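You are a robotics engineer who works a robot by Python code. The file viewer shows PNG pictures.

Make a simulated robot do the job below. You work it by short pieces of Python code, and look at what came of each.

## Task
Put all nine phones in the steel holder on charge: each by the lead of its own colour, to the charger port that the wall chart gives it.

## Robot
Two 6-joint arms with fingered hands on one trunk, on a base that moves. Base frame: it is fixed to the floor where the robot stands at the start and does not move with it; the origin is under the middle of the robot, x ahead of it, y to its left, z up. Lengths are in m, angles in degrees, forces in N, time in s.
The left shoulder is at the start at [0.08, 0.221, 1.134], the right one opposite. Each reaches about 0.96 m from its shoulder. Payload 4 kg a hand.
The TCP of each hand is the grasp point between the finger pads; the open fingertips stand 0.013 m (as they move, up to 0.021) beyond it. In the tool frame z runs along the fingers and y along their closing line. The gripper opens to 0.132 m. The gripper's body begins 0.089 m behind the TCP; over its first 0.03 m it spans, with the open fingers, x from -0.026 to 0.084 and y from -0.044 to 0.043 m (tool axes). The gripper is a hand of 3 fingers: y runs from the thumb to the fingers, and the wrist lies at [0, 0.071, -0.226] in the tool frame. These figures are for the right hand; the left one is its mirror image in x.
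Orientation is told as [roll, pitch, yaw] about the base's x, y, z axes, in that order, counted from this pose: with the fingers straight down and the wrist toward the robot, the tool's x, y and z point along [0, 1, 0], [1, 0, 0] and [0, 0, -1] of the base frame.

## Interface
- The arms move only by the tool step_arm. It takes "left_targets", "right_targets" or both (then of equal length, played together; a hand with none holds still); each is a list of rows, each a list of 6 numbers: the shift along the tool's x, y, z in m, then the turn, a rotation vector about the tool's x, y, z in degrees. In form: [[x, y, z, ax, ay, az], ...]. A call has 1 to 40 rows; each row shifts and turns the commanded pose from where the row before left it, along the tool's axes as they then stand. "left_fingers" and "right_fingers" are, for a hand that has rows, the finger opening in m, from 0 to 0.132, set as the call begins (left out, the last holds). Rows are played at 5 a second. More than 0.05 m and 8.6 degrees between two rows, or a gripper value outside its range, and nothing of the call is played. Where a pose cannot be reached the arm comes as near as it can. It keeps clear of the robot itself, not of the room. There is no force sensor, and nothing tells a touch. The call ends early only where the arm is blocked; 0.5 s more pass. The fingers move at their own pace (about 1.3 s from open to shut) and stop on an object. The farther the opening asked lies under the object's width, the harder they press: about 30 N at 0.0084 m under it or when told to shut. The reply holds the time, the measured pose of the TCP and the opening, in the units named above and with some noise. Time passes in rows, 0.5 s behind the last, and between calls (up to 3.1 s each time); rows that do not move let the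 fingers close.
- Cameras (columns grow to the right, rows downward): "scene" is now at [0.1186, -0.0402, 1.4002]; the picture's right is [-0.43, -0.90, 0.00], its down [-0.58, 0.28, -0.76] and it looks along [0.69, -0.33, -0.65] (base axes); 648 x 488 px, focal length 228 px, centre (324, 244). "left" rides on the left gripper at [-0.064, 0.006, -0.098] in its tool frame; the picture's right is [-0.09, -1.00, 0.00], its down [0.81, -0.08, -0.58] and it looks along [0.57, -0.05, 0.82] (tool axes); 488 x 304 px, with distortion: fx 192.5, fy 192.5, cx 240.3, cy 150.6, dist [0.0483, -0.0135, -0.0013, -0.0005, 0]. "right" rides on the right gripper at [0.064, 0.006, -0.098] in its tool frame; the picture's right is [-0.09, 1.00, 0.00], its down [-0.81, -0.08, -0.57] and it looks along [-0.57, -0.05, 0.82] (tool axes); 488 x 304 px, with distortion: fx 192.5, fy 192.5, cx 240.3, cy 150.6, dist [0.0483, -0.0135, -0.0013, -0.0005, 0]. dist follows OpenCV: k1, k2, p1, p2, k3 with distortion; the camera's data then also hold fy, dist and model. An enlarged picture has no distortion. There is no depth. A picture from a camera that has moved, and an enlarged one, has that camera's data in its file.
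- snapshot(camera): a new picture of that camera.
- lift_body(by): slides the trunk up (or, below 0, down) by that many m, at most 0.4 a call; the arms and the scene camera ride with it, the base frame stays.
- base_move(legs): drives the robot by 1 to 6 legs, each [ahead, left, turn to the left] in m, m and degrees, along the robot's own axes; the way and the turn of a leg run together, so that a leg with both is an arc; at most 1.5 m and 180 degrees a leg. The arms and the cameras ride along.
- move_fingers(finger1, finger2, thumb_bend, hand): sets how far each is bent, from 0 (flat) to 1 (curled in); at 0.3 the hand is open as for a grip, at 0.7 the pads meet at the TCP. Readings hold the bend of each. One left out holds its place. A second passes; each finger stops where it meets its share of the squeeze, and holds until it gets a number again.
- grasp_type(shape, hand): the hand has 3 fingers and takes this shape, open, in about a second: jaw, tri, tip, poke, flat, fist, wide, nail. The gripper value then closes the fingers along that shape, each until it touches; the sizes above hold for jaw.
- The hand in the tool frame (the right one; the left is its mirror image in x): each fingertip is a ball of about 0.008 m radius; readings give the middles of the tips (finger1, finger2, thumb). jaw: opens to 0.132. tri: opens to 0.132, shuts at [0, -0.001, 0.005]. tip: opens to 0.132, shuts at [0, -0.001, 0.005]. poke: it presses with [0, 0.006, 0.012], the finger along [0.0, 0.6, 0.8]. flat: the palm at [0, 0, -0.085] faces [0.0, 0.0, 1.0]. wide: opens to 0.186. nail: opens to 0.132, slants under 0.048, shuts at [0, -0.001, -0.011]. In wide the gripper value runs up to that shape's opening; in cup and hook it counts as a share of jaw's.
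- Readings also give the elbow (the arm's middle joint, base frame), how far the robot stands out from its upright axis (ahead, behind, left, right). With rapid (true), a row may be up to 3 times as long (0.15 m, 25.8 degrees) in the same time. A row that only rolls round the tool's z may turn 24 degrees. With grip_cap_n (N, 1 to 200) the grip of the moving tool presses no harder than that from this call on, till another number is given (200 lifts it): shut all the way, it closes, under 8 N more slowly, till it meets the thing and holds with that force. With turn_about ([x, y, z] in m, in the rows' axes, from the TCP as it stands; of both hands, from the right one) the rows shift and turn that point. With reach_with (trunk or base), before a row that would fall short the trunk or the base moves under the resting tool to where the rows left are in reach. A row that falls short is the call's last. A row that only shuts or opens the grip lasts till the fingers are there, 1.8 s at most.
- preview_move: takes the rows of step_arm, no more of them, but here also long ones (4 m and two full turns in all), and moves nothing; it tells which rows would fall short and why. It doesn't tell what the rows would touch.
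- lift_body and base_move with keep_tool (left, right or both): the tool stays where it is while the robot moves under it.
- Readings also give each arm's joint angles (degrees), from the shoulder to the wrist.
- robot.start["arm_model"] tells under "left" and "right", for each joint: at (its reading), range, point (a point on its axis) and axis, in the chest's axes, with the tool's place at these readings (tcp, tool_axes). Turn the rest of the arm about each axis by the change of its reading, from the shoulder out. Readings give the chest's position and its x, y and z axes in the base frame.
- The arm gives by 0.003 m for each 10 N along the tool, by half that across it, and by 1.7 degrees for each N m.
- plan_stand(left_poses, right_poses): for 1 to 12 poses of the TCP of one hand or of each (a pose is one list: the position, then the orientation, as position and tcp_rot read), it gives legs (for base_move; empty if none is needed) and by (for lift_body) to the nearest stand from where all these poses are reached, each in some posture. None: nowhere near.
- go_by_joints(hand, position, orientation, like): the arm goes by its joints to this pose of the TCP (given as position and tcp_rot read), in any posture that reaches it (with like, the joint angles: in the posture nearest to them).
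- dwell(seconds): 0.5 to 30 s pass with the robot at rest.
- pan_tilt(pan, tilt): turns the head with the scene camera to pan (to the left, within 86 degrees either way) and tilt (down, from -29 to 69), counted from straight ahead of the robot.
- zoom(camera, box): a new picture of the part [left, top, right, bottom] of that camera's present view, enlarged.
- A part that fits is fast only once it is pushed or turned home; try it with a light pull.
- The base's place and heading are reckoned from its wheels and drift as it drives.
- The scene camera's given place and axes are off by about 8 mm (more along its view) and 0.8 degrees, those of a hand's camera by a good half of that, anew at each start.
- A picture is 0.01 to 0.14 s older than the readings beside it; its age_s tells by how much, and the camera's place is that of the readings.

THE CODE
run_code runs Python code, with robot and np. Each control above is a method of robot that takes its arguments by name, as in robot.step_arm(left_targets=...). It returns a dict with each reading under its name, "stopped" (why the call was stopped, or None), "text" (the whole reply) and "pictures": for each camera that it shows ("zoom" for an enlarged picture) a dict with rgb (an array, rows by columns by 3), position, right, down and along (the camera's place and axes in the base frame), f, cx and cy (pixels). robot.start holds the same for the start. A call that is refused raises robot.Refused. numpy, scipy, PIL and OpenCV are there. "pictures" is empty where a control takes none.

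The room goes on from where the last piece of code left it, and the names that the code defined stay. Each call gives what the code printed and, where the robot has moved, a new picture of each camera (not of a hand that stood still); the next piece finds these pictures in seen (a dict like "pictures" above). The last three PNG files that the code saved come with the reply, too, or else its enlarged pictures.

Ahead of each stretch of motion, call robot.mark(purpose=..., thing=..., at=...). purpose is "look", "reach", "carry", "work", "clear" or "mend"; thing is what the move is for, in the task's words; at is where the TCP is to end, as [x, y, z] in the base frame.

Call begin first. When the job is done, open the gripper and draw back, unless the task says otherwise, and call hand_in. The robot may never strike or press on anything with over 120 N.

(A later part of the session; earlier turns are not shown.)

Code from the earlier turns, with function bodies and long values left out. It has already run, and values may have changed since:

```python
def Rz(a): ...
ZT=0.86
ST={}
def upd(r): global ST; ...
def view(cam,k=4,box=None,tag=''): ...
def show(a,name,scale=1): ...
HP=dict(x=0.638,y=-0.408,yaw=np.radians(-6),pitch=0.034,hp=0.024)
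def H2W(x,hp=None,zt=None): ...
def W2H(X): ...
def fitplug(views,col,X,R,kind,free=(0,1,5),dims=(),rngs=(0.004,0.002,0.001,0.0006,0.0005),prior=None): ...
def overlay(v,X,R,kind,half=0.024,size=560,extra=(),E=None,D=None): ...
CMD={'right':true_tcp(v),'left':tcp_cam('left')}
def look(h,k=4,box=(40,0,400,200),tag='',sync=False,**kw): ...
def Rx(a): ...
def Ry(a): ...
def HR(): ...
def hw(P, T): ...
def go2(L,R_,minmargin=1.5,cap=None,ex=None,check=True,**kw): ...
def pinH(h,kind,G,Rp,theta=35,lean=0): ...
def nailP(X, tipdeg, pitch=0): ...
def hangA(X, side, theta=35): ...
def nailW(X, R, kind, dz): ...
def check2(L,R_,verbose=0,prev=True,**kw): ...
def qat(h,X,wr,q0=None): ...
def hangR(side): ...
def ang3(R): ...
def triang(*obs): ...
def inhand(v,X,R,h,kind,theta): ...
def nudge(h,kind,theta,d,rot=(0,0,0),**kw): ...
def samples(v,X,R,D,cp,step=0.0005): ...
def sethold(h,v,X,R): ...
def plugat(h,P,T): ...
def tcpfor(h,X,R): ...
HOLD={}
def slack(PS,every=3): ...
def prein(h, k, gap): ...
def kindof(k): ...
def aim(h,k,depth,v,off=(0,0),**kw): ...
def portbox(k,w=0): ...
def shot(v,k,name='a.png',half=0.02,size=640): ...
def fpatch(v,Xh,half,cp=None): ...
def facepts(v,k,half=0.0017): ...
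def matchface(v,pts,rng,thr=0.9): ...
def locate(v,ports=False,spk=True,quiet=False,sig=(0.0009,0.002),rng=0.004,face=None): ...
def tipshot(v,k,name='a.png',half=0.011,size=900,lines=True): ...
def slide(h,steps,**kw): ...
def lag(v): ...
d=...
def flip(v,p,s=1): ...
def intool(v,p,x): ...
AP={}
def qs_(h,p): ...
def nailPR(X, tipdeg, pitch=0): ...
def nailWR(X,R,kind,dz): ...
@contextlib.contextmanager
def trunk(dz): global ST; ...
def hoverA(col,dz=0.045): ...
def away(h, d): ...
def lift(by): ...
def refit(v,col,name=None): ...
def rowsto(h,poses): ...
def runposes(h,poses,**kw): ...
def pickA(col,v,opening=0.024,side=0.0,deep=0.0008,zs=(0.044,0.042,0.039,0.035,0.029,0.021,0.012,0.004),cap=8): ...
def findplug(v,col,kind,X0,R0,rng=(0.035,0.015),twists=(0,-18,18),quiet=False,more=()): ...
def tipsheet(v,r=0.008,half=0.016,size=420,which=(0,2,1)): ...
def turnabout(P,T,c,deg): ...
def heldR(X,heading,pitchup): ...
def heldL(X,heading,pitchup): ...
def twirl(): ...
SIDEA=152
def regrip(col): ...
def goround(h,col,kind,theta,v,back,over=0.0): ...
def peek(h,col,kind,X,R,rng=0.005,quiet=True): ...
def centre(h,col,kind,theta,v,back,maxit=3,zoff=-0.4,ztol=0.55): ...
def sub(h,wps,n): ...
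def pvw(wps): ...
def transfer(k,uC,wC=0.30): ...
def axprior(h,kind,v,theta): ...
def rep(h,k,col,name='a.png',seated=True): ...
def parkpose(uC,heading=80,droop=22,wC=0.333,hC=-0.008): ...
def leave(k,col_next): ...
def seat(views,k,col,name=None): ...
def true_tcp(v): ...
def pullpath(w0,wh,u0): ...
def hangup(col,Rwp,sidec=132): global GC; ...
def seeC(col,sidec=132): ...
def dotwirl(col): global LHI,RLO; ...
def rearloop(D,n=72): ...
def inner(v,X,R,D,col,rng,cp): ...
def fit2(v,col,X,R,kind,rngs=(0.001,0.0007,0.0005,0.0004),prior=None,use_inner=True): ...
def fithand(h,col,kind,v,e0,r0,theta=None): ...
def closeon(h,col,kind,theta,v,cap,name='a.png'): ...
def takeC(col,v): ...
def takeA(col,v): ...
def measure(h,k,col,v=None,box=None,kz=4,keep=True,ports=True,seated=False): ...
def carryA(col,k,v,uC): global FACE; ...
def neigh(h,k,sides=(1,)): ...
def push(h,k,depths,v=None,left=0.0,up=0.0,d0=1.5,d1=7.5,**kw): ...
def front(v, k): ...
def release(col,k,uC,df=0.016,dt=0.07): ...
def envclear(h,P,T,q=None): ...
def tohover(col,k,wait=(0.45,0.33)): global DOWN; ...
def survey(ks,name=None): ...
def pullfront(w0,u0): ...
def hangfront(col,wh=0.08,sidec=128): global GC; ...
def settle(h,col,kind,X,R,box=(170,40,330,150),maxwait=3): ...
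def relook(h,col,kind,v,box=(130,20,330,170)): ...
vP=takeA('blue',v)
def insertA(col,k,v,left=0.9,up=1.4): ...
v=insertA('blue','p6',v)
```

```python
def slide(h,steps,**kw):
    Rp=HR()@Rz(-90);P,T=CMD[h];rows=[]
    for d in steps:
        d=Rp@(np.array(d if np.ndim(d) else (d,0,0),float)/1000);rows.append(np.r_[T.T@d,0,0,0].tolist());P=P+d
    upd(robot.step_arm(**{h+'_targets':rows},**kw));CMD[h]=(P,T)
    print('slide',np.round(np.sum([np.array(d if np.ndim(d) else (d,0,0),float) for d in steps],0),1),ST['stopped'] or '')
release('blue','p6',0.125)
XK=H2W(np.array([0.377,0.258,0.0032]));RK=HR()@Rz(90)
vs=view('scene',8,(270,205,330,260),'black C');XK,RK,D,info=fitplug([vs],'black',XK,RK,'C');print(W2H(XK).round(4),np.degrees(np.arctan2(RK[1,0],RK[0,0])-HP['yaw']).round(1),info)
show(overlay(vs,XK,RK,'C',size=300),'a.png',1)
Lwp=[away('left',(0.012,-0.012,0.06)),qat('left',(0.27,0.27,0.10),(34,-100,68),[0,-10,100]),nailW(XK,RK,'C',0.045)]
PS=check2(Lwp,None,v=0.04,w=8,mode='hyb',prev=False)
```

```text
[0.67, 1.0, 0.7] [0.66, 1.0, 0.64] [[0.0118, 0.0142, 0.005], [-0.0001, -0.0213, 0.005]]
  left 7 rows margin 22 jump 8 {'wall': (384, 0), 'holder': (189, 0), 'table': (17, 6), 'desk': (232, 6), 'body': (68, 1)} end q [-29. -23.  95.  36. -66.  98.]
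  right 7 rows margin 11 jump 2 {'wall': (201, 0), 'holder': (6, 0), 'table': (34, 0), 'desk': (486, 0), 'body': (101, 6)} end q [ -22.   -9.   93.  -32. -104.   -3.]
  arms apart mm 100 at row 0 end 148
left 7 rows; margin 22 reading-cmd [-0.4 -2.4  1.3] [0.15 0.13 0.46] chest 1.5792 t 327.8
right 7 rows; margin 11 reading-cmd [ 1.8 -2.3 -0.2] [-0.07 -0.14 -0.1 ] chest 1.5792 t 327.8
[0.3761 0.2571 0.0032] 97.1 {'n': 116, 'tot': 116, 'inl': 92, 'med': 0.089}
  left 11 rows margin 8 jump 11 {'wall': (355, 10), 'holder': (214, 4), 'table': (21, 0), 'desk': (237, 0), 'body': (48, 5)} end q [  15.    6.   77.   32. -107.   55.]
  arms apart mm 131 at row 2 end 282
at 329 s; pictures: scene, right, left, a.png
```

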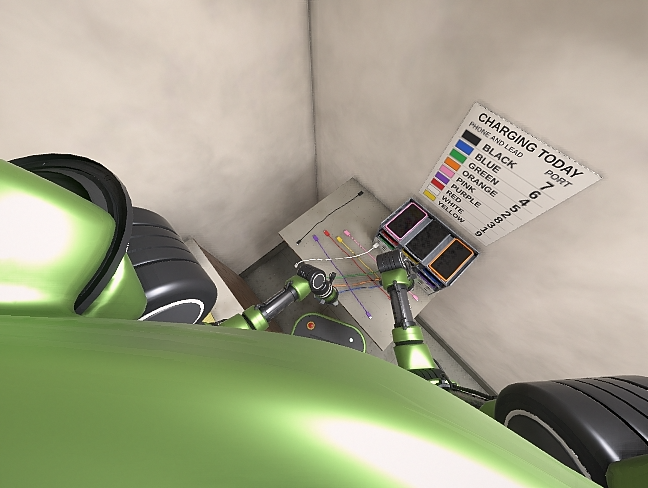

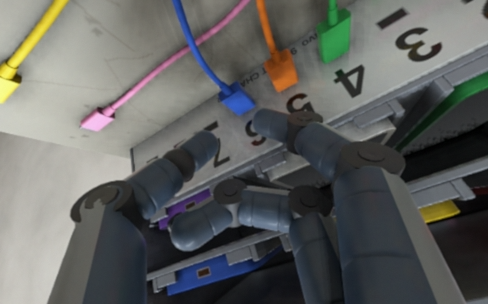

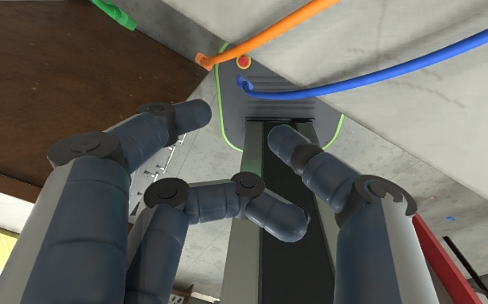

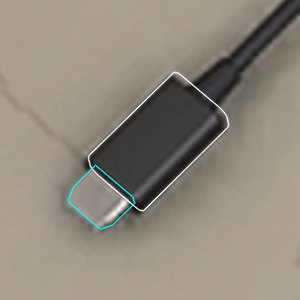

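```python
robot.mark(purpose='reach',thing='black lead, phone-end plug',at=nailW(XK,RK,'C',0)[0].round(3).tolist())
go2(Lwp,None,v=0.04,w=8,mode='hyb')
upd(robot.grasp_type(shape='nail',hand='left'))
v=look('left',4,(120,30,380,200),'L over black C');XK,RK,D,info=fitplug([v],'black',XK,RK,'C');print(W2H(XK).round(4),np.degrees(np.arctan2(RK[1,0],RK[0,0])-HP['yaw']).round(1),info)
show(overlay(v,XK,RK,'C',size=400,E=fitplug.E[0]),'a.png',1);vK=v
```

```text
left 11 rows; margin 8 reading-cmd [-0.9  1.2  1.1] [0.3  0.11 0.19] chest 1.5792 t 332.3
locate L over black C 5 [] 0 med 0.03 dv [-0.09  1.16 -0.46] [-0.02 -0.    0.05] sd [0.26 0.29 0.28]
   true-cmd mm [-0.75  0.7   0.55] [0.36 0.09 0.25]
[0.3755 0.2588 0.0032] 97.3 {'n': 119, 'tot': 120, 'inl': 86, 'med': 0.067}
at 333 s; pictures: scene, left, a.png
```

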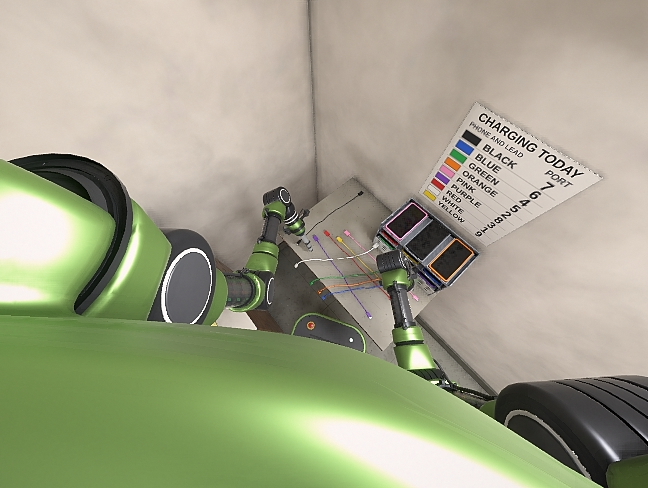

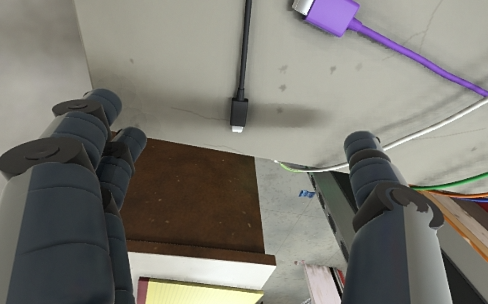

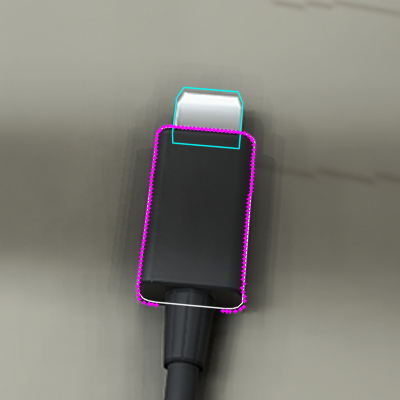

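```python
upd(robot.move_fingers(finger1=0.6,thumb_bend=0.6,hand='right'))
CMD['left']=true_tcp(vK)
runposes('left',[nailW(XK,RK,'C',z) for z in (0.044,0.042,0.039,0.035,0.029,0.021,0.012,0.004,-0.001)],left_fingers=0.021,grip_cap_n=8)
upd(robot.step_arm(left_targets=[[0]*6],left_fingers=0.0,grip_cap_n=8));print('shut',ST['left_gripper_width'])
robot.mark(purpose='carry',thing='black lead',at=H2W(np.array([0.40,0.19,0.46])).round(3).tolist())
P,T=CMD['left'];runposes('left',[(P+[0,0,z/1000],T) for z in (1.5,2.7,3.7,4.7,5.7,7,9,13,19)]);print('up',ST['left_gripper_width'],ST['left_fingertips'])
v=view('left',4,[183,95,305,171],'L up');show(v['rgb'][::-1,::-1],'a.png',1)
XC=np.array([0.40,0.185,0.462]);GA=np.array([0.402,0.184,0.068])
Lwp=[qat('left',(0.385,0.25,0.11),(20,-107,42),[10,0,90]),qat('left',(0.40,0.24,0.24),(-20,-106,18),[0,0,110]),qat('left',(0.41,0.21,0.38),(-68,-104,-14),[-20,0,120]),hw(*nailP(XC,336,90))]
Rpre=hw(*hangA(GA+Rz(SIDEA)[:,0]*0.038,SIDEA))
Rwp=[qat('right',(0.05,0.10,0.13),(5,-88,0),[-25,-10,100]),qat('right',(0.24,0.17,0.14),(70,-52,10),[-30,-5,90]),Rpre]
kw=dict(v=0.032,w=6.5,mode='hyb',delay=(0,12),stretch=False)
PS=check2(Lwp,Rwp,verbose=6,**kw)
```

```text
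shut 0.0133
up 0.0 [[-0.0124, 0.0049, -0.012], [0.0116, 0.0044, -0.0132], [-0.0001, -0.0043, -0.0143]]
  left 39 rows margin 8 jump 8 {'wall': (339, 26), 'holder': (253, 8), 'table': (32, 0), 'desk': (279, 21), 'body': (65, 14)} end q [ -28.   -4.  121.  -96. -102.  -27.]
  right 39 rows margin 11 jump 8 {'wall': (209, 0), 'holder': (14, 0), 'table': (56, 38), 'desk': (291, 38), 'body': (61, 15)} end q [-49.   9.  55. 124. -23.   1.]
  arms apart mm 111 at row 38 end 111
    0 (array([0.38, 0.25, 0.02]), array([  15.,    5.,   75.,   31., -103.,   51.])) (array([-0.04,  0.03,  0.07]), array([ -22.,   -9.,   93.,  -32., -104.,   -2.])) 280
    6 (array([0.39, 0.25, 0.14]), array([   7.,   -9.,  111.,   13., -107.,   37.])) (array([-0.04,  0.03,  0.07]), array([ -22.,   -9.,   93.,  -32., -104.,   -2.])) 240
    12 (array([0.4 , 0.24, 0.24]), array([  -7.,  -14.,  124.,  -19., -106.,   19.])) (array([-0.04,  0.03,  0.07]), array([ -22.,  -10.,   95.,  -30., -104.,   -2.])) 209
    18 (array([0.41, 0.22, 0.34]), array([ -19.,  -14.,  129.,  -53., -105.,   -5.])) (array([0.03, 0.09, 0.13]), array([-19., -21., 115.,  -1., -91.,  -1.])) 190
    24 (array([0.41, 0.19, 0.45]), array([ -27.,   -6.,  123.,  -91., -103.,  -25.])) (array([0.13, 0.13, 0.14]), array([-19., -20., 107.,  33., -73.,   5.])) 159
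    30 (array([0.41, 0.18, 0.46]), array([ -28.,   -4.,  121.,  -96., -102.,  -27.])) (array([0.24, 0.17, 0.14]), array([-30., -12.,  89.,  71., -52.,  10.])) 134
    36 (array([0.41, 0.18, 0.46]), array([ -28.,   -4.,  121.,  -96., -102.,  -27.])) (array([0.35, 0.2 , 0.08]), array([-47.,   6.,  60., 117., -27.,   2.])) 124
   ['every row is in reach']
at 340 s; pictures: scene, right, left, a.png
```

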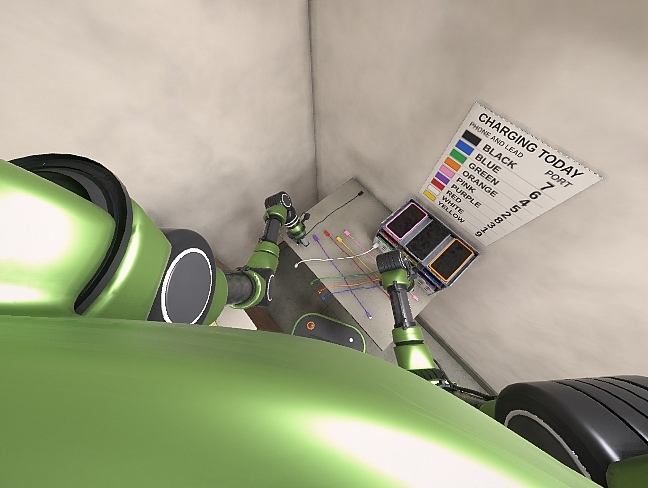

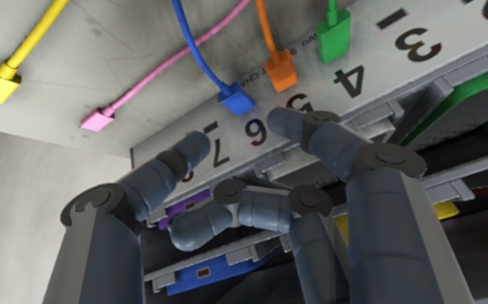

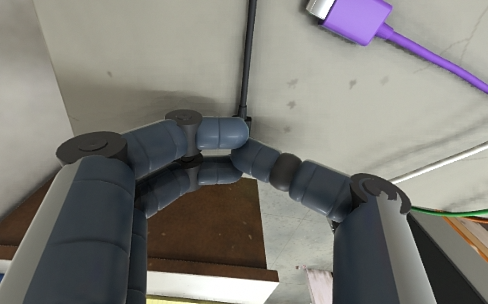

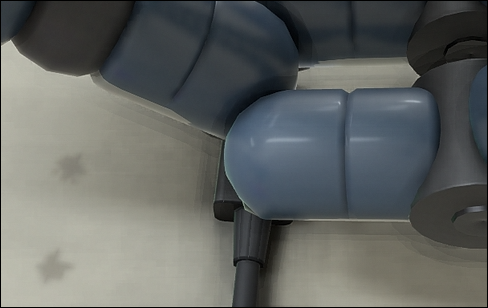

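```python
robot.mark(purpose='mend',thing='black lead, phone-end plug',at=nailW(XK,RK,'C',0)[0].round(3).tolist())
runposes('left',[nailW(XK,RK,'C',z) for z in (0.017,0.013,0.008,0.003,0.0006)],left_fingers=0.022,grip_cap_n=6)
v=look('left',4,(150,60,350,190),'L down');P,T=true_tcp(v);print('tcp over table',round((P[2]-ZT)*1000,2),ST['left_fingertips'])
X1,R1,D,info=fitplug([v],'black',XK,RK,'C');print((T.T@(X1-R1[:,0]*0.01-P)*1000).round(1),info)
show(overlay(v,X1,R1,'C',size=500,half=0.035),'a.png',1)
```

```text
locate L down 2 [] 0 med 0.05 dv [0.33 1.23 0.31] [-0.03  0.02 -0.01] sd [0.29 0.27 0.63]
   true-cmd mm [ 0.8  -1.86  0.13] [-0.08 -0.1  -0.05]
tcp over table -1.97 [[-0.0107, 0.0188, -0.0112], [0.0121, 0.0192, -0.0107], [-0.0001, -0.0205, -0.0116]]
[ 1.8 -1.4 -5.2] {'n': 112, 'tot': 115, 'inl': 87, 'med': 0.059}
at 342 s; pictures: scene, left, a.png
```

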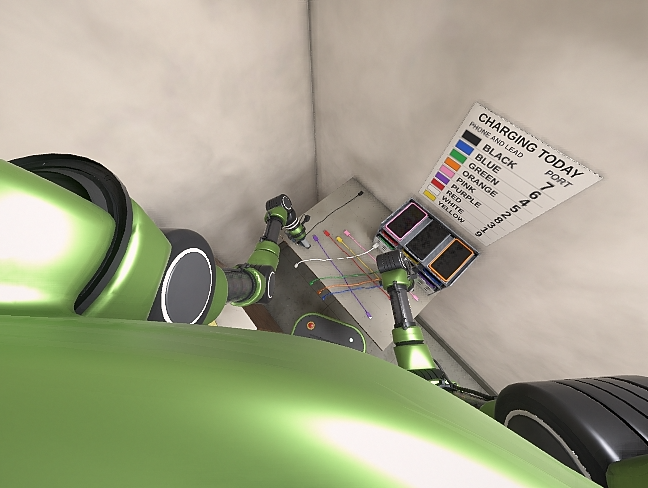

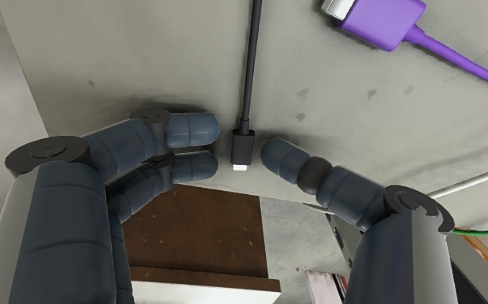

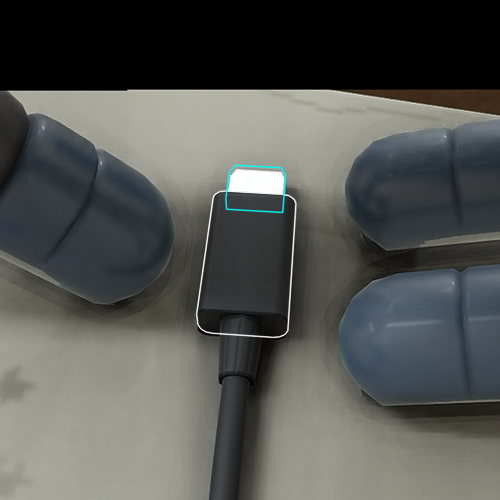

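```python
P,T=CMD['left'];runposes('left',[(P+T@[0.0019,-0.001,0.0007],T)])
upd(robot.step_arm(left_targets=[[0]*6],left_fingers=0.0,grip_cap_n=6));print('shut',ST['left_gripper_width'],ST['left_fingertips'])
v1=view('left',4,[183,105,305,181],'L shut');ims=[v1['rgb'][::-1,::-1][:300,:480]]
if ST['left_gripper_width']<0.008:
    robot.mark(purpose='carry',thing='black lead',at=H2W(np.array([0.40,0.19,0.46])).round(3).tolist())
    P,T=CMD['left'];runposes('left',[(P+[0,0,z/1000],T) for z in (1.5,2.7,3.7,4.7,5.7,7,9,13,19)]);print('up',ST['left_gripper_width'],ST['left_fingertips'])
    ims.append(view('left',4,[183,105,305,181],'L up')['rgb'][::-1,::-1][:300,:480])
show((255*(np.hstack(ims)/255.)**0.7).astype(np.uint8),'a.png',1)
```

```text
shut 0.0063 [[-0.0121, 0.0113, -0.0115], [0.0115, 0.0106, -0.0114], [0.0, -0.0106, -0.0127]]
up 0.0043 [[-0.0123, 0.0104, -0.0109], [0.0123, 0.0095, -0.0111], [0.0004, -0.0108, -0.013]]
at 347 s; pictures: scene, left, a.png
```

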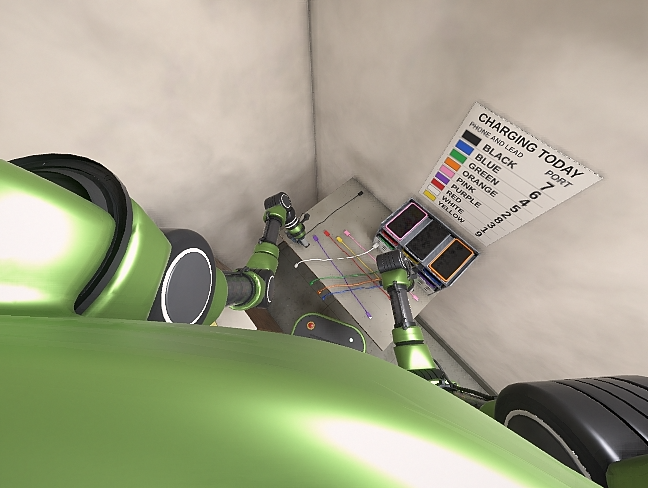

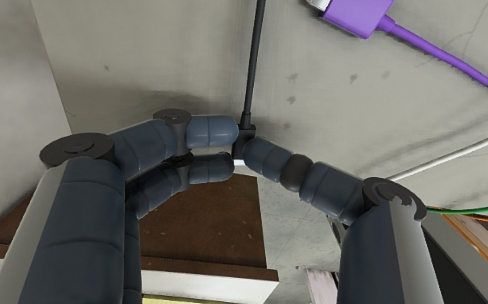

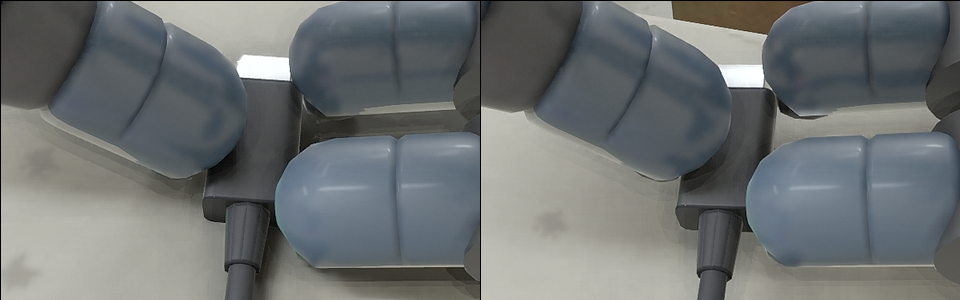

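```python
HOLD['left']=(np.array([0.010,0,-0.004]),np.diag([1.,-1,-1]))
robot.mark(purpose='reach',thing='black lead, charger-end plug',at=hw(*hangA(GA,SIDEA))[0].round(3).tolist())
go2(Lwp,Rwp,**kw);print(ST['left_gripper_width'])
v=look('right',4,(100,0,380,200),'R pre black A')
findplug(v,'black','A',H2W(GA-[0,0,0.015]),hangR(SIDEA));show(overlay(v,*v['plug'],'A',size=400,E=v['E']),'a.png',1)
```

```text
left 39 rows; margin 8 reading-cmd [-0.5 -0.4 -0.8] [-0.31  0.06 -0.07] chest 1.5792 t 355.5
right 39 rows; margin 11 reading-cmd [ 3.  -4.4 -1.1] [-0.27  0.12 -0.32] chest 1.5792 t 355.5
0.0038
locate R pre black A 5 [] 0 med 0.07 dv [-0.3  -1.23 -0.53] [0.11 0.09 0.06] sd [0.34 0.42 0.34]
   true-cmd mm [ 2.27 -4.08  0.15] [-0.24  0.06 -0.43]
   black A score 0.98 [0.4019 0.1723 0.0553] {'fw': array([ 0.033, -0.044, -0.998]), 'side': 151.5} {'n': 151, 'tot': 151, 'inl': 148, 'med': 0.019} others [(0.96, 151.5), (0.96, 151.5)]
at 356 s; pictures: scene, right, left, a.png
```

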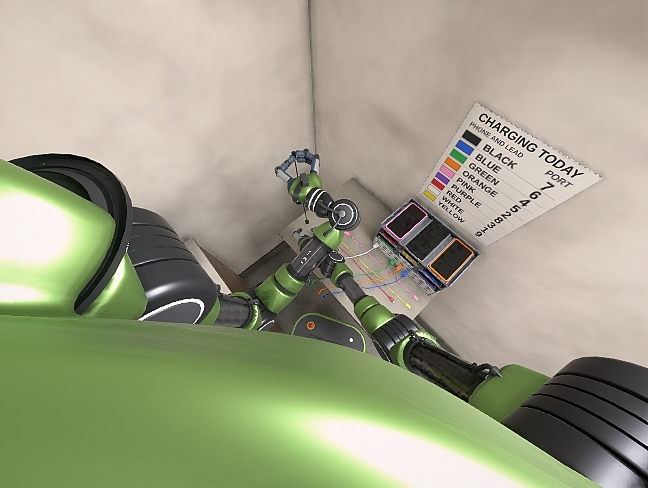

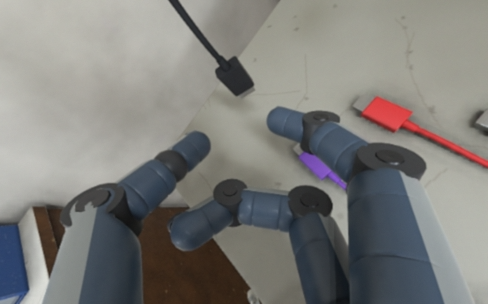

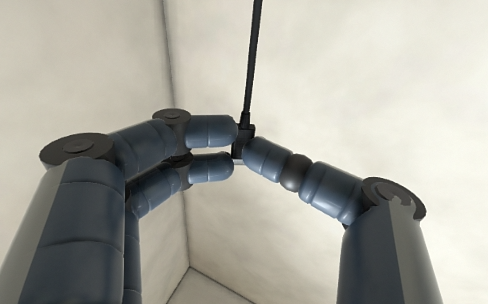

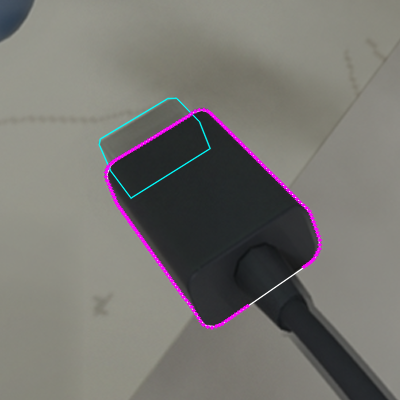

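```python
v=relook('right','black','A',v)
vP=takeA('black',v)
CMD['right']=true_tcp(vP);_,Rwp=transfer('p7',0.14)
Lwp=[qat('left',(0.41,0.21,0.36),(-66,-103,-8),[-20,0,120]),qat('left',(0.29,0.26,0.20),(-10,-102,40),[0,0,110]),heldL([0.135,0.30,0.06],85,0)]
PS=check2(Lwp,Rwp,v=0.033,w=6.5,mode='hyb');slack(PS,7)
```

```text
black A score 1.03 [0.4019 0.1721 0.0551] {'fw': array([ 0.03 , -0.044, -0.999]), 'side': 151.3} {'n': 152, 'tot': 152, 'inl': 150, 'med': 0.017} others []
   black A score 1.04 [0.4043 0.1763 0.0552] {'fw': array([ 0.03 , -0.032, -0.999]), 'side': 151.0} {'n': 128, 'tot': 128, 'inl': 127, 'med': 0.026} others []
   off [-0.89 -3.51 -0.51] [ 0.6 -0.4 -0.6]
   off [-2.11 -0.81 -0.27] [-2.2 -0.2 -0.9]
closed [0.64, 1.0, 0.71] 0.012 t 359.9
   in hand [array([15.2,  3.1,  0.5]), array([-5.5, -1.2,  0.1])] balls [[-14.7, 12.9, 1.7], [-14.6, -14.7, 0.0]] {'n': 74, 'tot': 74, 'inl': 54, 'inner': 28, 'bias': 0.06}
  left 26 rows margin 12 jump 7 {'wall': (341, 0), 'holder': (202, 25), 'table': (65, 25), 'desk': (279, 3), 'body': (60, 7)} end q [-20. -17. 102.  39. -96.  75.]
  right 26 rows margin 19 jump 8 {'wall': (222, 25), 'holder': (27, 25), 'table': (28, 25), 'desk': (315, 0), 'body': (56, 24)} end q [-17. -15.  94. -29. -94.  -4.]
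  arms apart mm 63 at row 7 end 125
   ['every row is in reach']
    0 A [0.4  0.17 0.09] (161, -87, 2) C [0.4  0.19 0.44] (337, 88, -2) dist 0.344
    7 A [0.3  0.17 0.14] (217, -58, 31) C [0.38 0.22 0.3 ] (4, 46, -38) dist 0.188
    14 A [0.1  0.14 0.13] (243, -28, 45) C [0.28 0.25 0.2 ] (44, 7, -48) dist 0.221
    21 A [-0.05  0.09  0.08] (265, -2, 13) C [0.18 0.27 0.1 ] (77, -5, -14) dist 0.287
    25 A [-0.07  0.06  0.03] (270, 0, 0) C [0.13 0.27 0.06] (85, 0, 0) dist 0.295
at 360 s; pictures: scene, right, a.png
```

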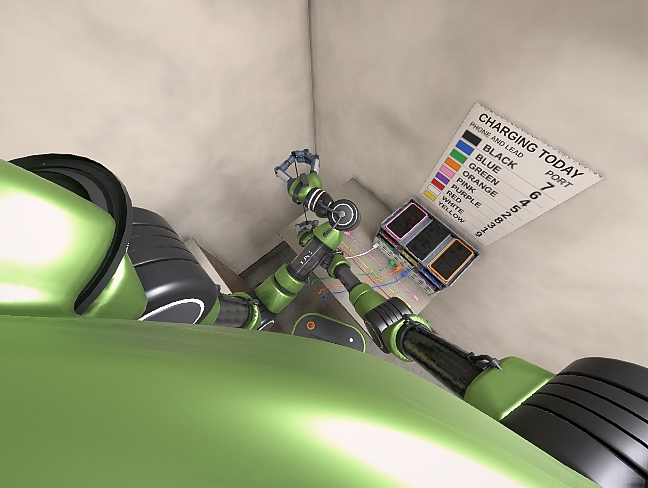

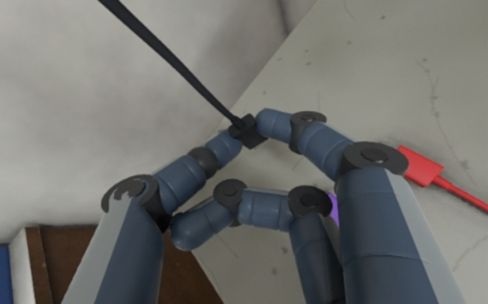

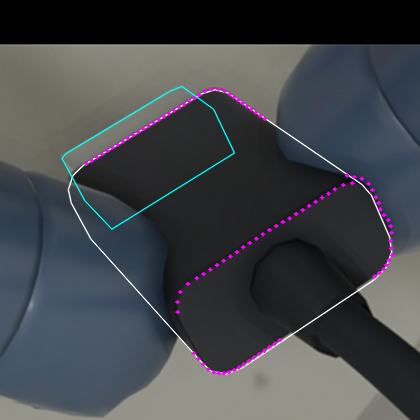

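```python
Lwp[-1]=heldL([0.105,0.31,0.05],85,0);kw=dict(v=0.033,w=6.5,mode='hyb',delay=(3,0))
PS=check2(Lwp,Rwp,prev=False,**kw)
d=[np.linalg.norm((lambda a,Ra,c,Rc:a-Ra[:,0]*0.032-c+Rc[:,0]*0.028)(*plugat('right',*r),*plugat('left',*l))) for l,r in zip(PS['left'],PS['right'])];print(np.round(d[::3],2));assert max(d)<0.348
robot.mark(purpose='carry',thing='black lead, charger-end plug to port 7',at=Rwp[-1][0].round(3).tolist())
go2(Lwp,Rwp,**kw);print(ST['left_gripper_width'],ST['right_gripper_width'])
FACE=None;v=measure('right','p7','black');FACE=facepts(v,'p7');print(neigh('right','p7'));shot(v,'p7',half=0.025,size=560)
```

```text
left 29 rows margin 12 jump 7 {'wall': (339, 0), 'holder': (212, 28), 'table': (55, 28), 'desk': (271, 28), 'body': (61, 10)} end q [-26. -19. 102.  39. -90.  78.]
  right 29 rows margin 19 jump 7 {'wall': (222, 28), 'holder': (27, 28), 'table': (28, 28), 'desk': (315, 0), 'body': (57, 27)} end q [-17. -15.  94. -29. -94.  -4.]
  arms apart mm 85 at row 8 end 111
[0.35 0.31 0.24 0.22 0.23 0.24 0.25 0.27 0.28 0.28]
Traceback (most recent call last):
  File "code166", line 3, in <module>
    d=[np.linalg.norm((lambda a,Ra,c,Rc:a-Ra[:,0]*0.032-c+Rc[:,0]*0.028)(*plugat('right',*r),*plugat('left',*l))) for l,r in zip(PS['left'],PS['right'])];print(np.round(d[::3],2));assert max(d)<0.348
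                                                                                                                                                                                           ^^^^^^^^^^^^
AssertionError
at 360 s; pictures: none, as the robot has not moved
```

```python
import inspect
kw=dict(v=0.033,w=6.5,mode='hyb',delay=(2,0))
PS=check2(Lwp,Rwp,prev=False,**kw)
d=[np.linalg.norm((lambda a,Ra,c,Rc:a-Ra[:,0]*0.032-c+Rc[:,0]*0.028)(*plugat('right',*r),*plugat('left',*l))) for l,r in zip(PS['left'],PS['right'])];print(np.round(d,3))
print(ST['left_gripper_width'],ST['right_gripper_width'])
```

```text
left 28 rows margin 12 jump 7 {'wall': (339, 0), 'holder': (212, 27), 'table': (55, 27), 'desk': (271, 27), 'body': (61, 9)} end q [-26. -19. 102.  39. -90.  78.]
  right 28 rows margin 19 jump 8 {'wall': (222, 27), 'holder': (27, 27), 'table': (28, 27), 'desk': (315, 0), 'body': (57, 26)} end q [-17. -15.  94. -29. -94.  -4.]
  arms apart mm 78 at row 8 end 111
[0.352 0.343 0.322 0.296 0.266 0.242 0.226 0.216 0.21  0.208 0.209 0.213 0.218 0.223 0.229 0.233 0.237 0.244 0.251 0.259 0.266 0.273 0.278 0.281 0.281 0.281 0.282 0.282]
0.0045 0.012
at 360 s; pictures: none, as the robot has not moved
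```

```python
robot.mark(purpose='carry',thing='black lead, charger-end plug to port 7',at=Rwp[-1][0].round(3).tolist())
go2(Lwp,Rwp,**kw);print(ST['left_gripper_width'],ST['right_gripper_width'])
FACE=None;v=measure('right','p7','black');FACE=facepts(v,'p7')
X,R=v['plug'];show(np.hstack([overlay(v,X,R,'A',half=0.02,size=480,E=v['E'],extra=[portbox('p7')]),tipshot(v,'p7',size=480,lines=False)]),'a.png',1)
```

```text
left 28 rows; margin 12 reading-cmd [-0.4 -2.4 -1.9] [-0.1   0.02 -0.27] chest 1.5791 t 366.6
right 28 rows; margin 19 reading-cmd [-2.4  1.  -0.5] [-0.08 -0.1  -0.2 ] chest 1.5791 t 366.6
0.0045 0.0119
   tip in/left/up [-17.85  -3.93   0.59] ang [ 1.5 -0.3 -0.6] | slip [-0.3 -0.   0.1] [ 1.3 -0.3 -0.5] lag [ 1.59  3.8  -0.41] n 71 75 19 loc sd [0.32 0.24 0.07]
at 367 s; pictures: scene, right, left, a.png
```

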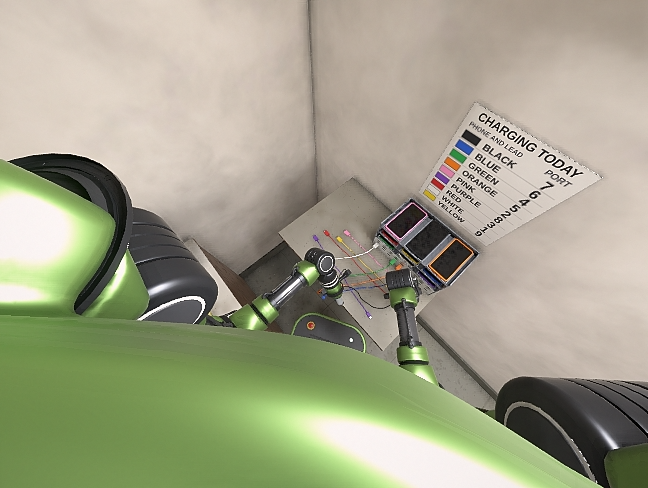

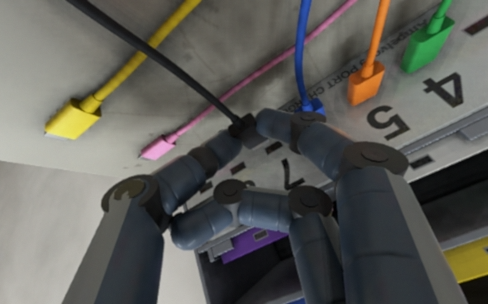

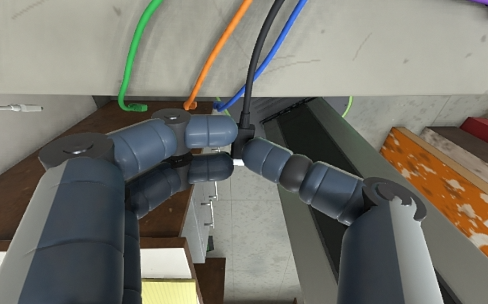

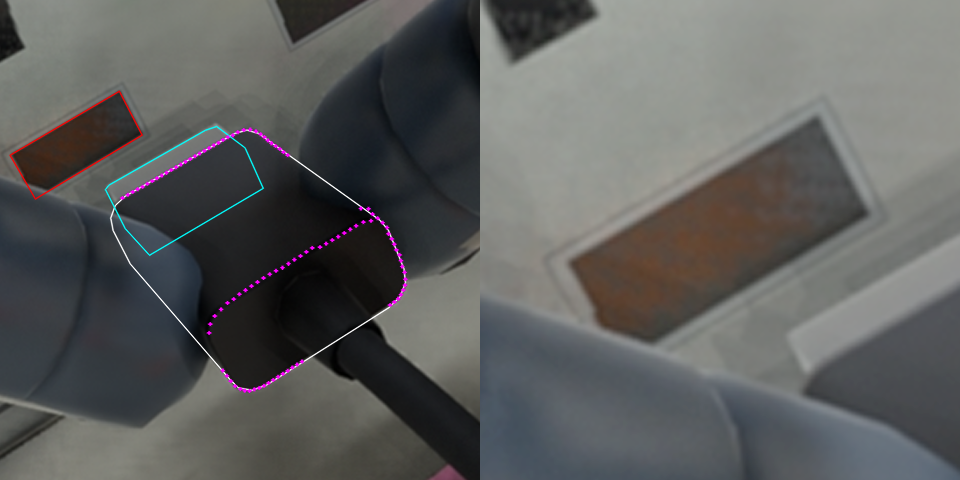

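```python
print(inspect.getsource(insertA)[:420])
v=insertA('black','p7',v)
```

```text
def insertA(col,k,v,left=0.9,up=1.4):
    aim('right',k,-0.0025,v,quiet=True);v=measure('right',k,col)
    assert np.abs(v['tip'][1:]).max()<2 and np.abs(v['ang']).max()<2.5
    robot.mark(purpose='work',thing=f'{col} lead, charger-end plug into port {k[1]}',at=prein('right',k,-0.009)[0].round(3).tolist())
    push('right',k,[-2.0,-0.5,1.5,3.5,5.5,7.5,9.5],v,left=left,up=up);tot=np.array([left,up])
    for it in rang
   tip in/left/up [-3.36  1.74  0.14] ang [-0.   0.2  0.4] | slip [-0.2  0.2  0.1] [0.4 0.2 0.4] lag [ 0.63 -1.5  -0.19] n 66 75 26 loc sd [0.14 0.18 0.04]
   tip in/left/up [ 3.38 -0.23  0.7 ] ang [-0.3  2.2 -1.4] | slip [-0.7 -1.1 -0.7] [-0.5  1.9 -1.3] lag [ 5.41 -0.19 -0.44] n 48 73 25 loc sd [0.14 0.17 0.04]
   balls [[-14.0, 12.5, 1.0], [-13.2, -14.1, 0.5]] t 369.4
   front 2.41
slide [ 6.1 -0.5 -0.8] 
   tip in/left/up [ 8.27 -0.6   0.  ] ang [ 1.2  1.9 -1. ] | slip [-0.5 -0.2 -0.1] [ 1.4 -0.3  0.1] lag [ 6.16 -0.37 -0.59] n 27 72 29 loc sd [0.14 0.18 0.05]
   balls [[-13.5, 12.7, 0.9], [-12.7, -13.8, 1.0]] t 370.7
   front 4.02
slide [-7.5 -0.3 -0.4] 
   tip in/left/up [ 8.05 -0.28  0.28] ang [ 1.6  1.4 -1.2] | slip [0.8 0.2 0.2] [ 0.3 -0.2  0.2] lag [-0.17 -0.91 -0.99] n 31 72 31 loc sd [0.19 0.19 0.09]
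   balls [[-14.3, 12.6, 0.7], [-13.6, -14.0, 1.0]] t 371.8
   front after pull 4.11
at 372 s; pictures: scene, right, a.png
```

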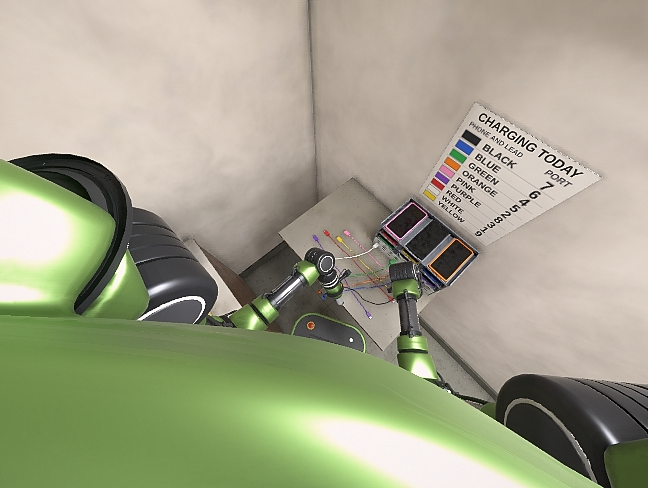

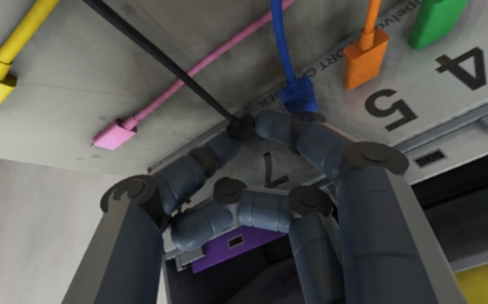

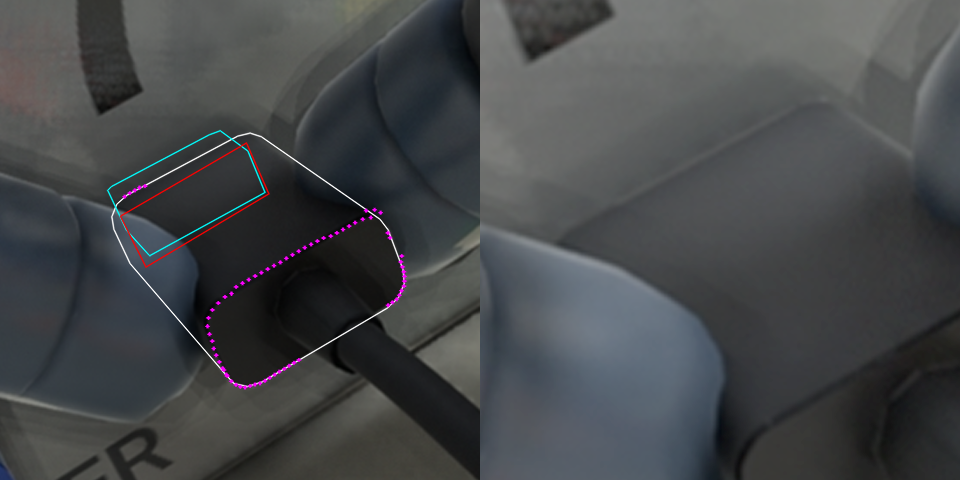

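```python
col='black';b=ST['right_bend']
Lpk=heldL([0.085,0.338,-0.004],82,-6);L=[Lpk];R_=[away('right',(0,0.009,0.032))]
check2(L,R_,v=0.02,w=6,mode='hyb',prev=True)
robot.mark(purpose='clear',thing=col+' lead, charger-end plug',at=R_[0][0].round(3).tolist())
upd(robot.move_fingers(finger1=round(b[0]-0.016,3),thumb_bend=round(b[2]-0.07,3),hand='right'));print(b,ST['right_bend'],np.array(ST['right_fingertips'])[[0,2]].tolist())
robot.mark(purpose='carry',thing=col+' lead, phone-end plug to the table edge',at=Lpk[0].round(3).tolist())
go2(L,R_,v=0.02,w=6,mode='hyb');print(ST['left_gripper_width'])
upd(robot.move_fingers(finger1=0.6,finger2=0.6,thumb_bend=0.6,hand='left'));print(ST['left_bend'],ST['left_fingertips'])
survey([('p6','blue'),('p7','black')],'a.png')
```

```text
left 6 rows margin 26 jump 4 {'wall': (410, 0), 'holder': (215, 0), 'table': (14, 5), 'desk': (210, 5), 'body': (74, 0)} end q [-30. -23.  95.  42. -77.  68.]
  right 6 rows margin 16 jump 2 {'wall': (198, 0), 'holder': (3, 0), 'table': (32, 0), 'desk': (503, 0), 'body': (69, 5)} end q [-15. -14.  98. -31. -99.  -8.]
  arms apart mm 124 at row 0 end 148
   ['every row is in reach']
[0.65, 1.0, 0.71] [0.62, 1.0, 0.64] [[0.0123, 0.0204, 0.0035], [0.0002, -0.0195, 0.0044]]
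left 6 rows; margin 26 reading-cmd [ 0.6 -2.7 -1.3] [-0.27 -0.24  0.23] chest 1.5812 t 375.1
right 6 rows; margin 16 reading-cmd [ 2.3 -1.5 -1.1] [ 0.12 -0.42  0.  ] chest 1.5812 t 375.1
0.0036
[0.71, 0.71, 0.6] [[-0.0125, 0.0118, -0.0062], [0.0125, 0.0123, -0.0054], [0.0006, -0.0124, -0.0051]]
  seat p6 blue gap/left/up [-0.  0.  0.] [0. 0. 0.] {'n': 0, 'tot': 157, 'inl': 0, 'med': nan}
  seat p7 black gap/left/up [ 4.4  -0.43 -5.12] [ 16.5 -48.3  11.2] {'n': 14, 'tot': 158, 'inl': 6, 'med': 0.208}
at 378 s; pictures: scene, right, left, a.png
```

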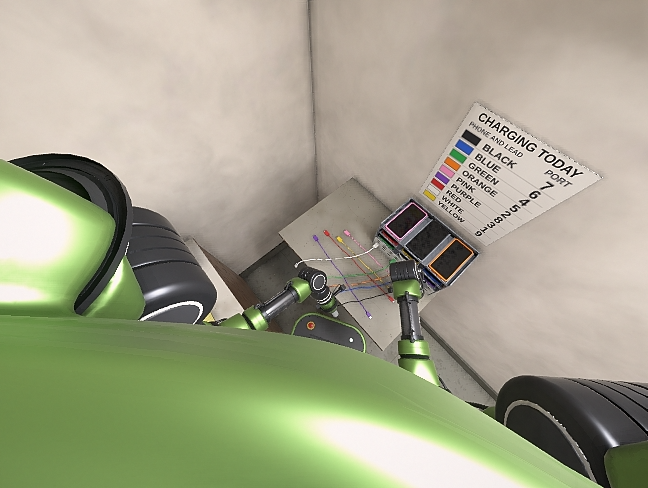

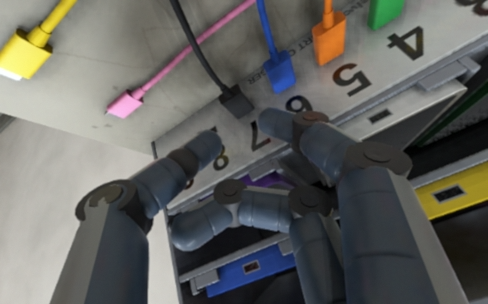

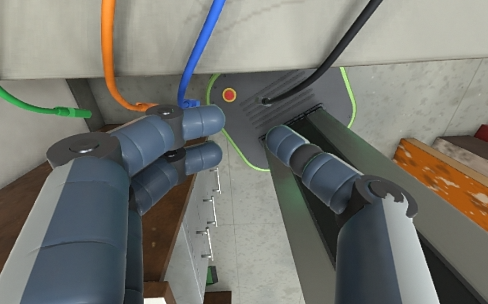

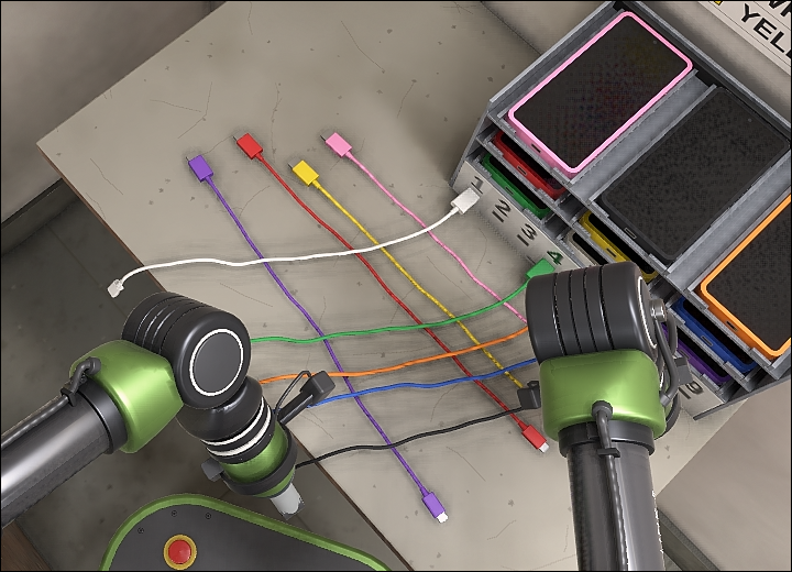

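```python
col='purple';k='p7'
DOWN=round(ST['chest position'][2]-1.471,3)
for wait in[(0.45,0.33),(0.49,0.37),(0.50,0.40),(0.46,0.41)]:
    try:
        LWp=hw(*pinH('left','C',[*wait,0.15+DOWN],Rz(115)@Ry(75),40));u=W2H(CMD['left'][0])[0]
        L=[away('left',(0.012,-0.012,0.06)),qat('left',(0.25+u*0.5,0.275,0.16),(48,-98,76),[10,-10,110]),LWp];R_=leave(k,col)[1:]
        print(wait);check2(L,R_,v=0.04,w=8,mode='hyb',prev=False)
    except Exception as e: print(wait,e)
print(W2H(AP['purple'][0]),ang3(AP['purple'][1]))
```

```text
(0.45, 0.33)
  left 19 rows margin 12 jump 7 {'wall': (412, 7), 'holder': (224, 6), 'table': (20, 0), 'desk': (216, 0), 'body': (26, 8)} end q [  51.  -14.  124.   66. -103.   71.]
  right 19 rows margin 17 jump 10 {'wall': (212, 0), 'holder': (17, 0), 'table': (66, 0), 'desk': (408, 18), 'body': (57, 1)} end q [-53.  34.  53. -40. -89. -87.]
  arms apart mm 43 at row 18 end 43
(0.49, 0.37)
  left 19 rows margin 4 jump 7 {'wall': (413, 7), 'holder': (224, 5), 'table': (21, 0), 'desk': (217, 0), 'body': (26, 8)} end q [  60.   -9.  118.   68. -111.   69.]
  right 19 rows margin 17 jump 10 {'wall': (212, 0), 'holder': (17, 0), 'table': (66, 0), 'desk': (408, 18), 'body': (57, 1)} end q [-53.  34.  53. -40. -89. -87.]
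  arms apart mm 92 at row 18 end 92
(0.5, 0.4)
  left 19 rows margin 0 jump 8 {'wall': (413, 6), 'holder': (224, 5), 'table': (21, 0), 'desk': (217, 0), 'body': (25, 7)} end q [  65.   -7.  117.   69. -115.   67.]
  right 19 rows margin 17 jump 10 {'wall': (212, 0), 'holder': (17, 0), 'table': (66, 0), 'desk': (408, 18), 'body': (57, 1)} end q [-53.  34.  53. -40. -89. -87.]
  arms apart mm 114 at row 3 end 121
(0.46, 0.41)
  left 19 rows margin -2 jump 8 {'wall': (414, 7), 'holder': (224, 5), 'table': (21, 0), 'desk': (217, 0), 'body': (25, 8)} end q [  67.  -13.  122.   70. -117.   65.]
  right 19 rows margin 17 jump 10 {'wall': (212, 0), 'holder': (17, 0), 'table': (66, 0), 'desk': (408, 18), 'body': (57, 1)} end q [-53.  34.  53. -40. -89. -87.]
  arms apart mm 107 at row 10 end 111
[0.3529 0.1772 0.0041] {'fw': array([ 0.989, -0.146,  0.   ]), 'side': 0.0}
at 378 s; pictures: none, as the robot has not moved
```

```python
def tohover(col,k,wait=(0.45,0.33),hd=115,cap=None):
    global DOWN
    DOWN=round(ST['chest position'][2]-1.471,3)
    LWp=hw(*pinH('left','C',[*wait,0.15+DOWN],Rz(hd)@Ry(75),40));u=W2H(CMD['left'][0])[0]
    L=[away('left',(0.012,-0.012,0.06)),qat('left',(0.25+u*0.5,0.255,0.155),(48,-98,76),[10,-10,110]),LWp];R_=leave(k,col)[1:]
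    check2(L,R_,v=0.04,w=8,mode='hyb',prev=False)
    robot.mark(purpose='reach',thing=col+' lead, charger-end plug',at=nailWR(*AP[col],'A',0)[0].round(3).tolist())
    go2(L,R_,v=0.04,w=8,mode='hyb',cap=cap)
    upd(robot.grasp_type(shape='nail',hand='right'))
    if cap: upd(robot.move_fingers(finger1=0.6,finger2=1.0,thumb_bend=0.6,hand='left'))
    lift(-DOWN)
    v=look('right',4,(100,40,380,230),f'R over {col} A');refit(v,col);return v
v=tohover('purple','p7',wait=(0.485,0.355),hd=112,cap=12)
print(ST['left_bend'],ST['left_fingertips'],ST['right_bend'])
survey([('p5','orange'),('p6','blue'),('p7','black')],'a.png')
```

```text
left 19 rows margin 4 jump 7 {'wall': (395, 8), 'holder': (215, 6), 'table': (21, 0), 'desk': (217, 0), 'body': (33, 7)} end q [  57.   -8.  118.   68. -111.   69.]
  right 19 rows margin 17 jump 10 {'wall': (212, 0), 'holder': (17, 0), 'table': (66, 0), 'desk': (408, 18), 'body': (57, 1)} end q [-53.  34.  53. -40. -89. -87.]
  arms apart mm 81 at row 18 end 81
left 19 rows; margin 4 reading-cmd [ 0.6 -1.4 -2.6] [-0.    0.04  0.1 ] chest 1.5798 t 383.4
right 19 rows; margin 17 reading-cmd [ 3.1 -1.2  1.6] [-0.05 -0.19  0.23] chest 1.5798 t 383.4
lift -0.11 got -0.1088 chest 1.471 stopped None t 387.9
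locate R over purple A 14 [] 0 med 0.04 dv [-0.83  0.56 -0.18] [ 0.14  0.04 -0.02] sd [0.16 0.14 0.08]
   true-cmd mm [ 2.51 -1.57  0.4 ] [-0.13 -0.18  0.04]
purple [0.3407 0.1797 0.0041] -8.5 {'n': 155, 'tot': 155, 'inl': 154, 'med': 0.038}
[0.6, 0.95, 0.59] [[-0.0118, 0.0247, 0.0048], [0.0123, -0.0231, -0.0349], [0.0, -0.0265, 0.0045]] [0.3, 0.3, 0.3]
  seat p5 orange gap/left/up [-0.33 -0.14  0.01] [ 1.8 -1.4 -0.8] {'n': 159, 'tot': 159, 'inl': 155, 'med': 0.035}
  seat p6 blue gap/left/up [-0.17  0.18 -0.03] [ 2.3 -3.  -2.8] {'n': 160, 'tot': 160, 'inl': 156, 'med': 0.038}
  seat p7 black gap/left/up [-1.12 -0.    0.16] [ 2.3 -7.9  0.8] {'n': 165, 'tot': 165, 'inl': 142, 'med': 0.046}
at 388 s; pictures: scene, right, left, a.png
```

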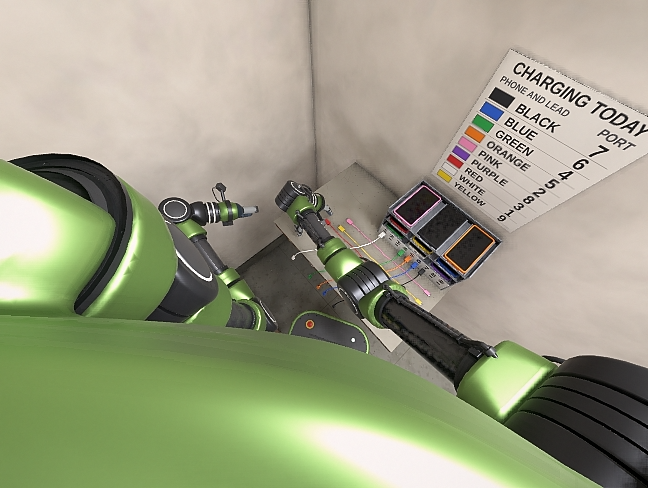

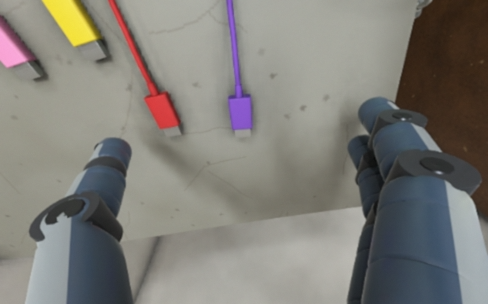

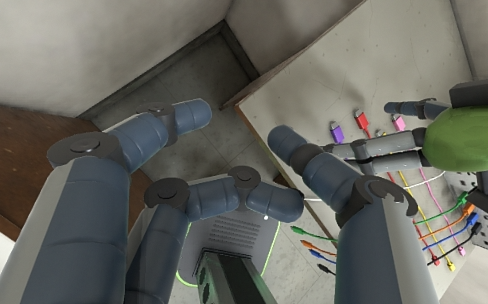

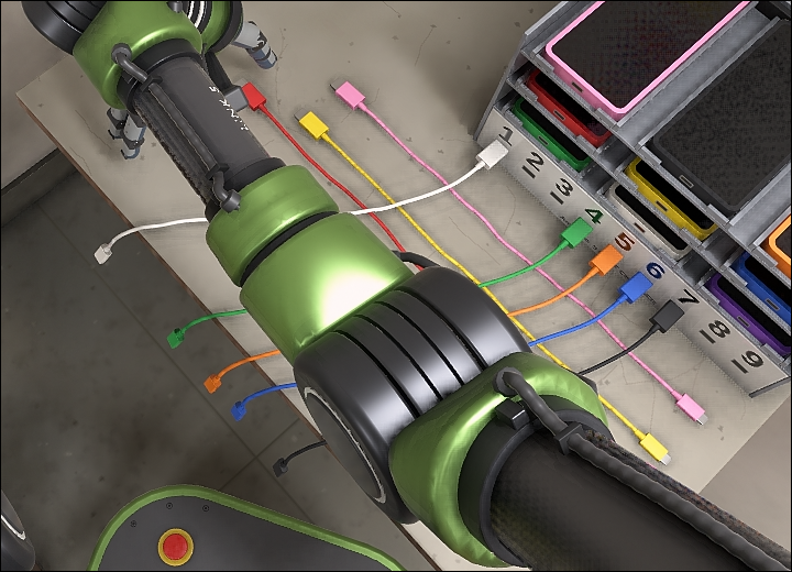

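```python
v3=pickA('purple',v)
```

```text
shut 0.0122 [[0.0118, 0.014, -0.0095], [-0.0127, 0.0136, -0.0115], [-0.0002, -0.0137, -0.0128]]
up 0.0082 [[0.0126, 0.0123, -0.011], [-0.0118, 0.0119, -0.0115], [0.0002, -0.0122, -0.0134]] 394.7
at 395 s; pictures: scene, right, a.png
```

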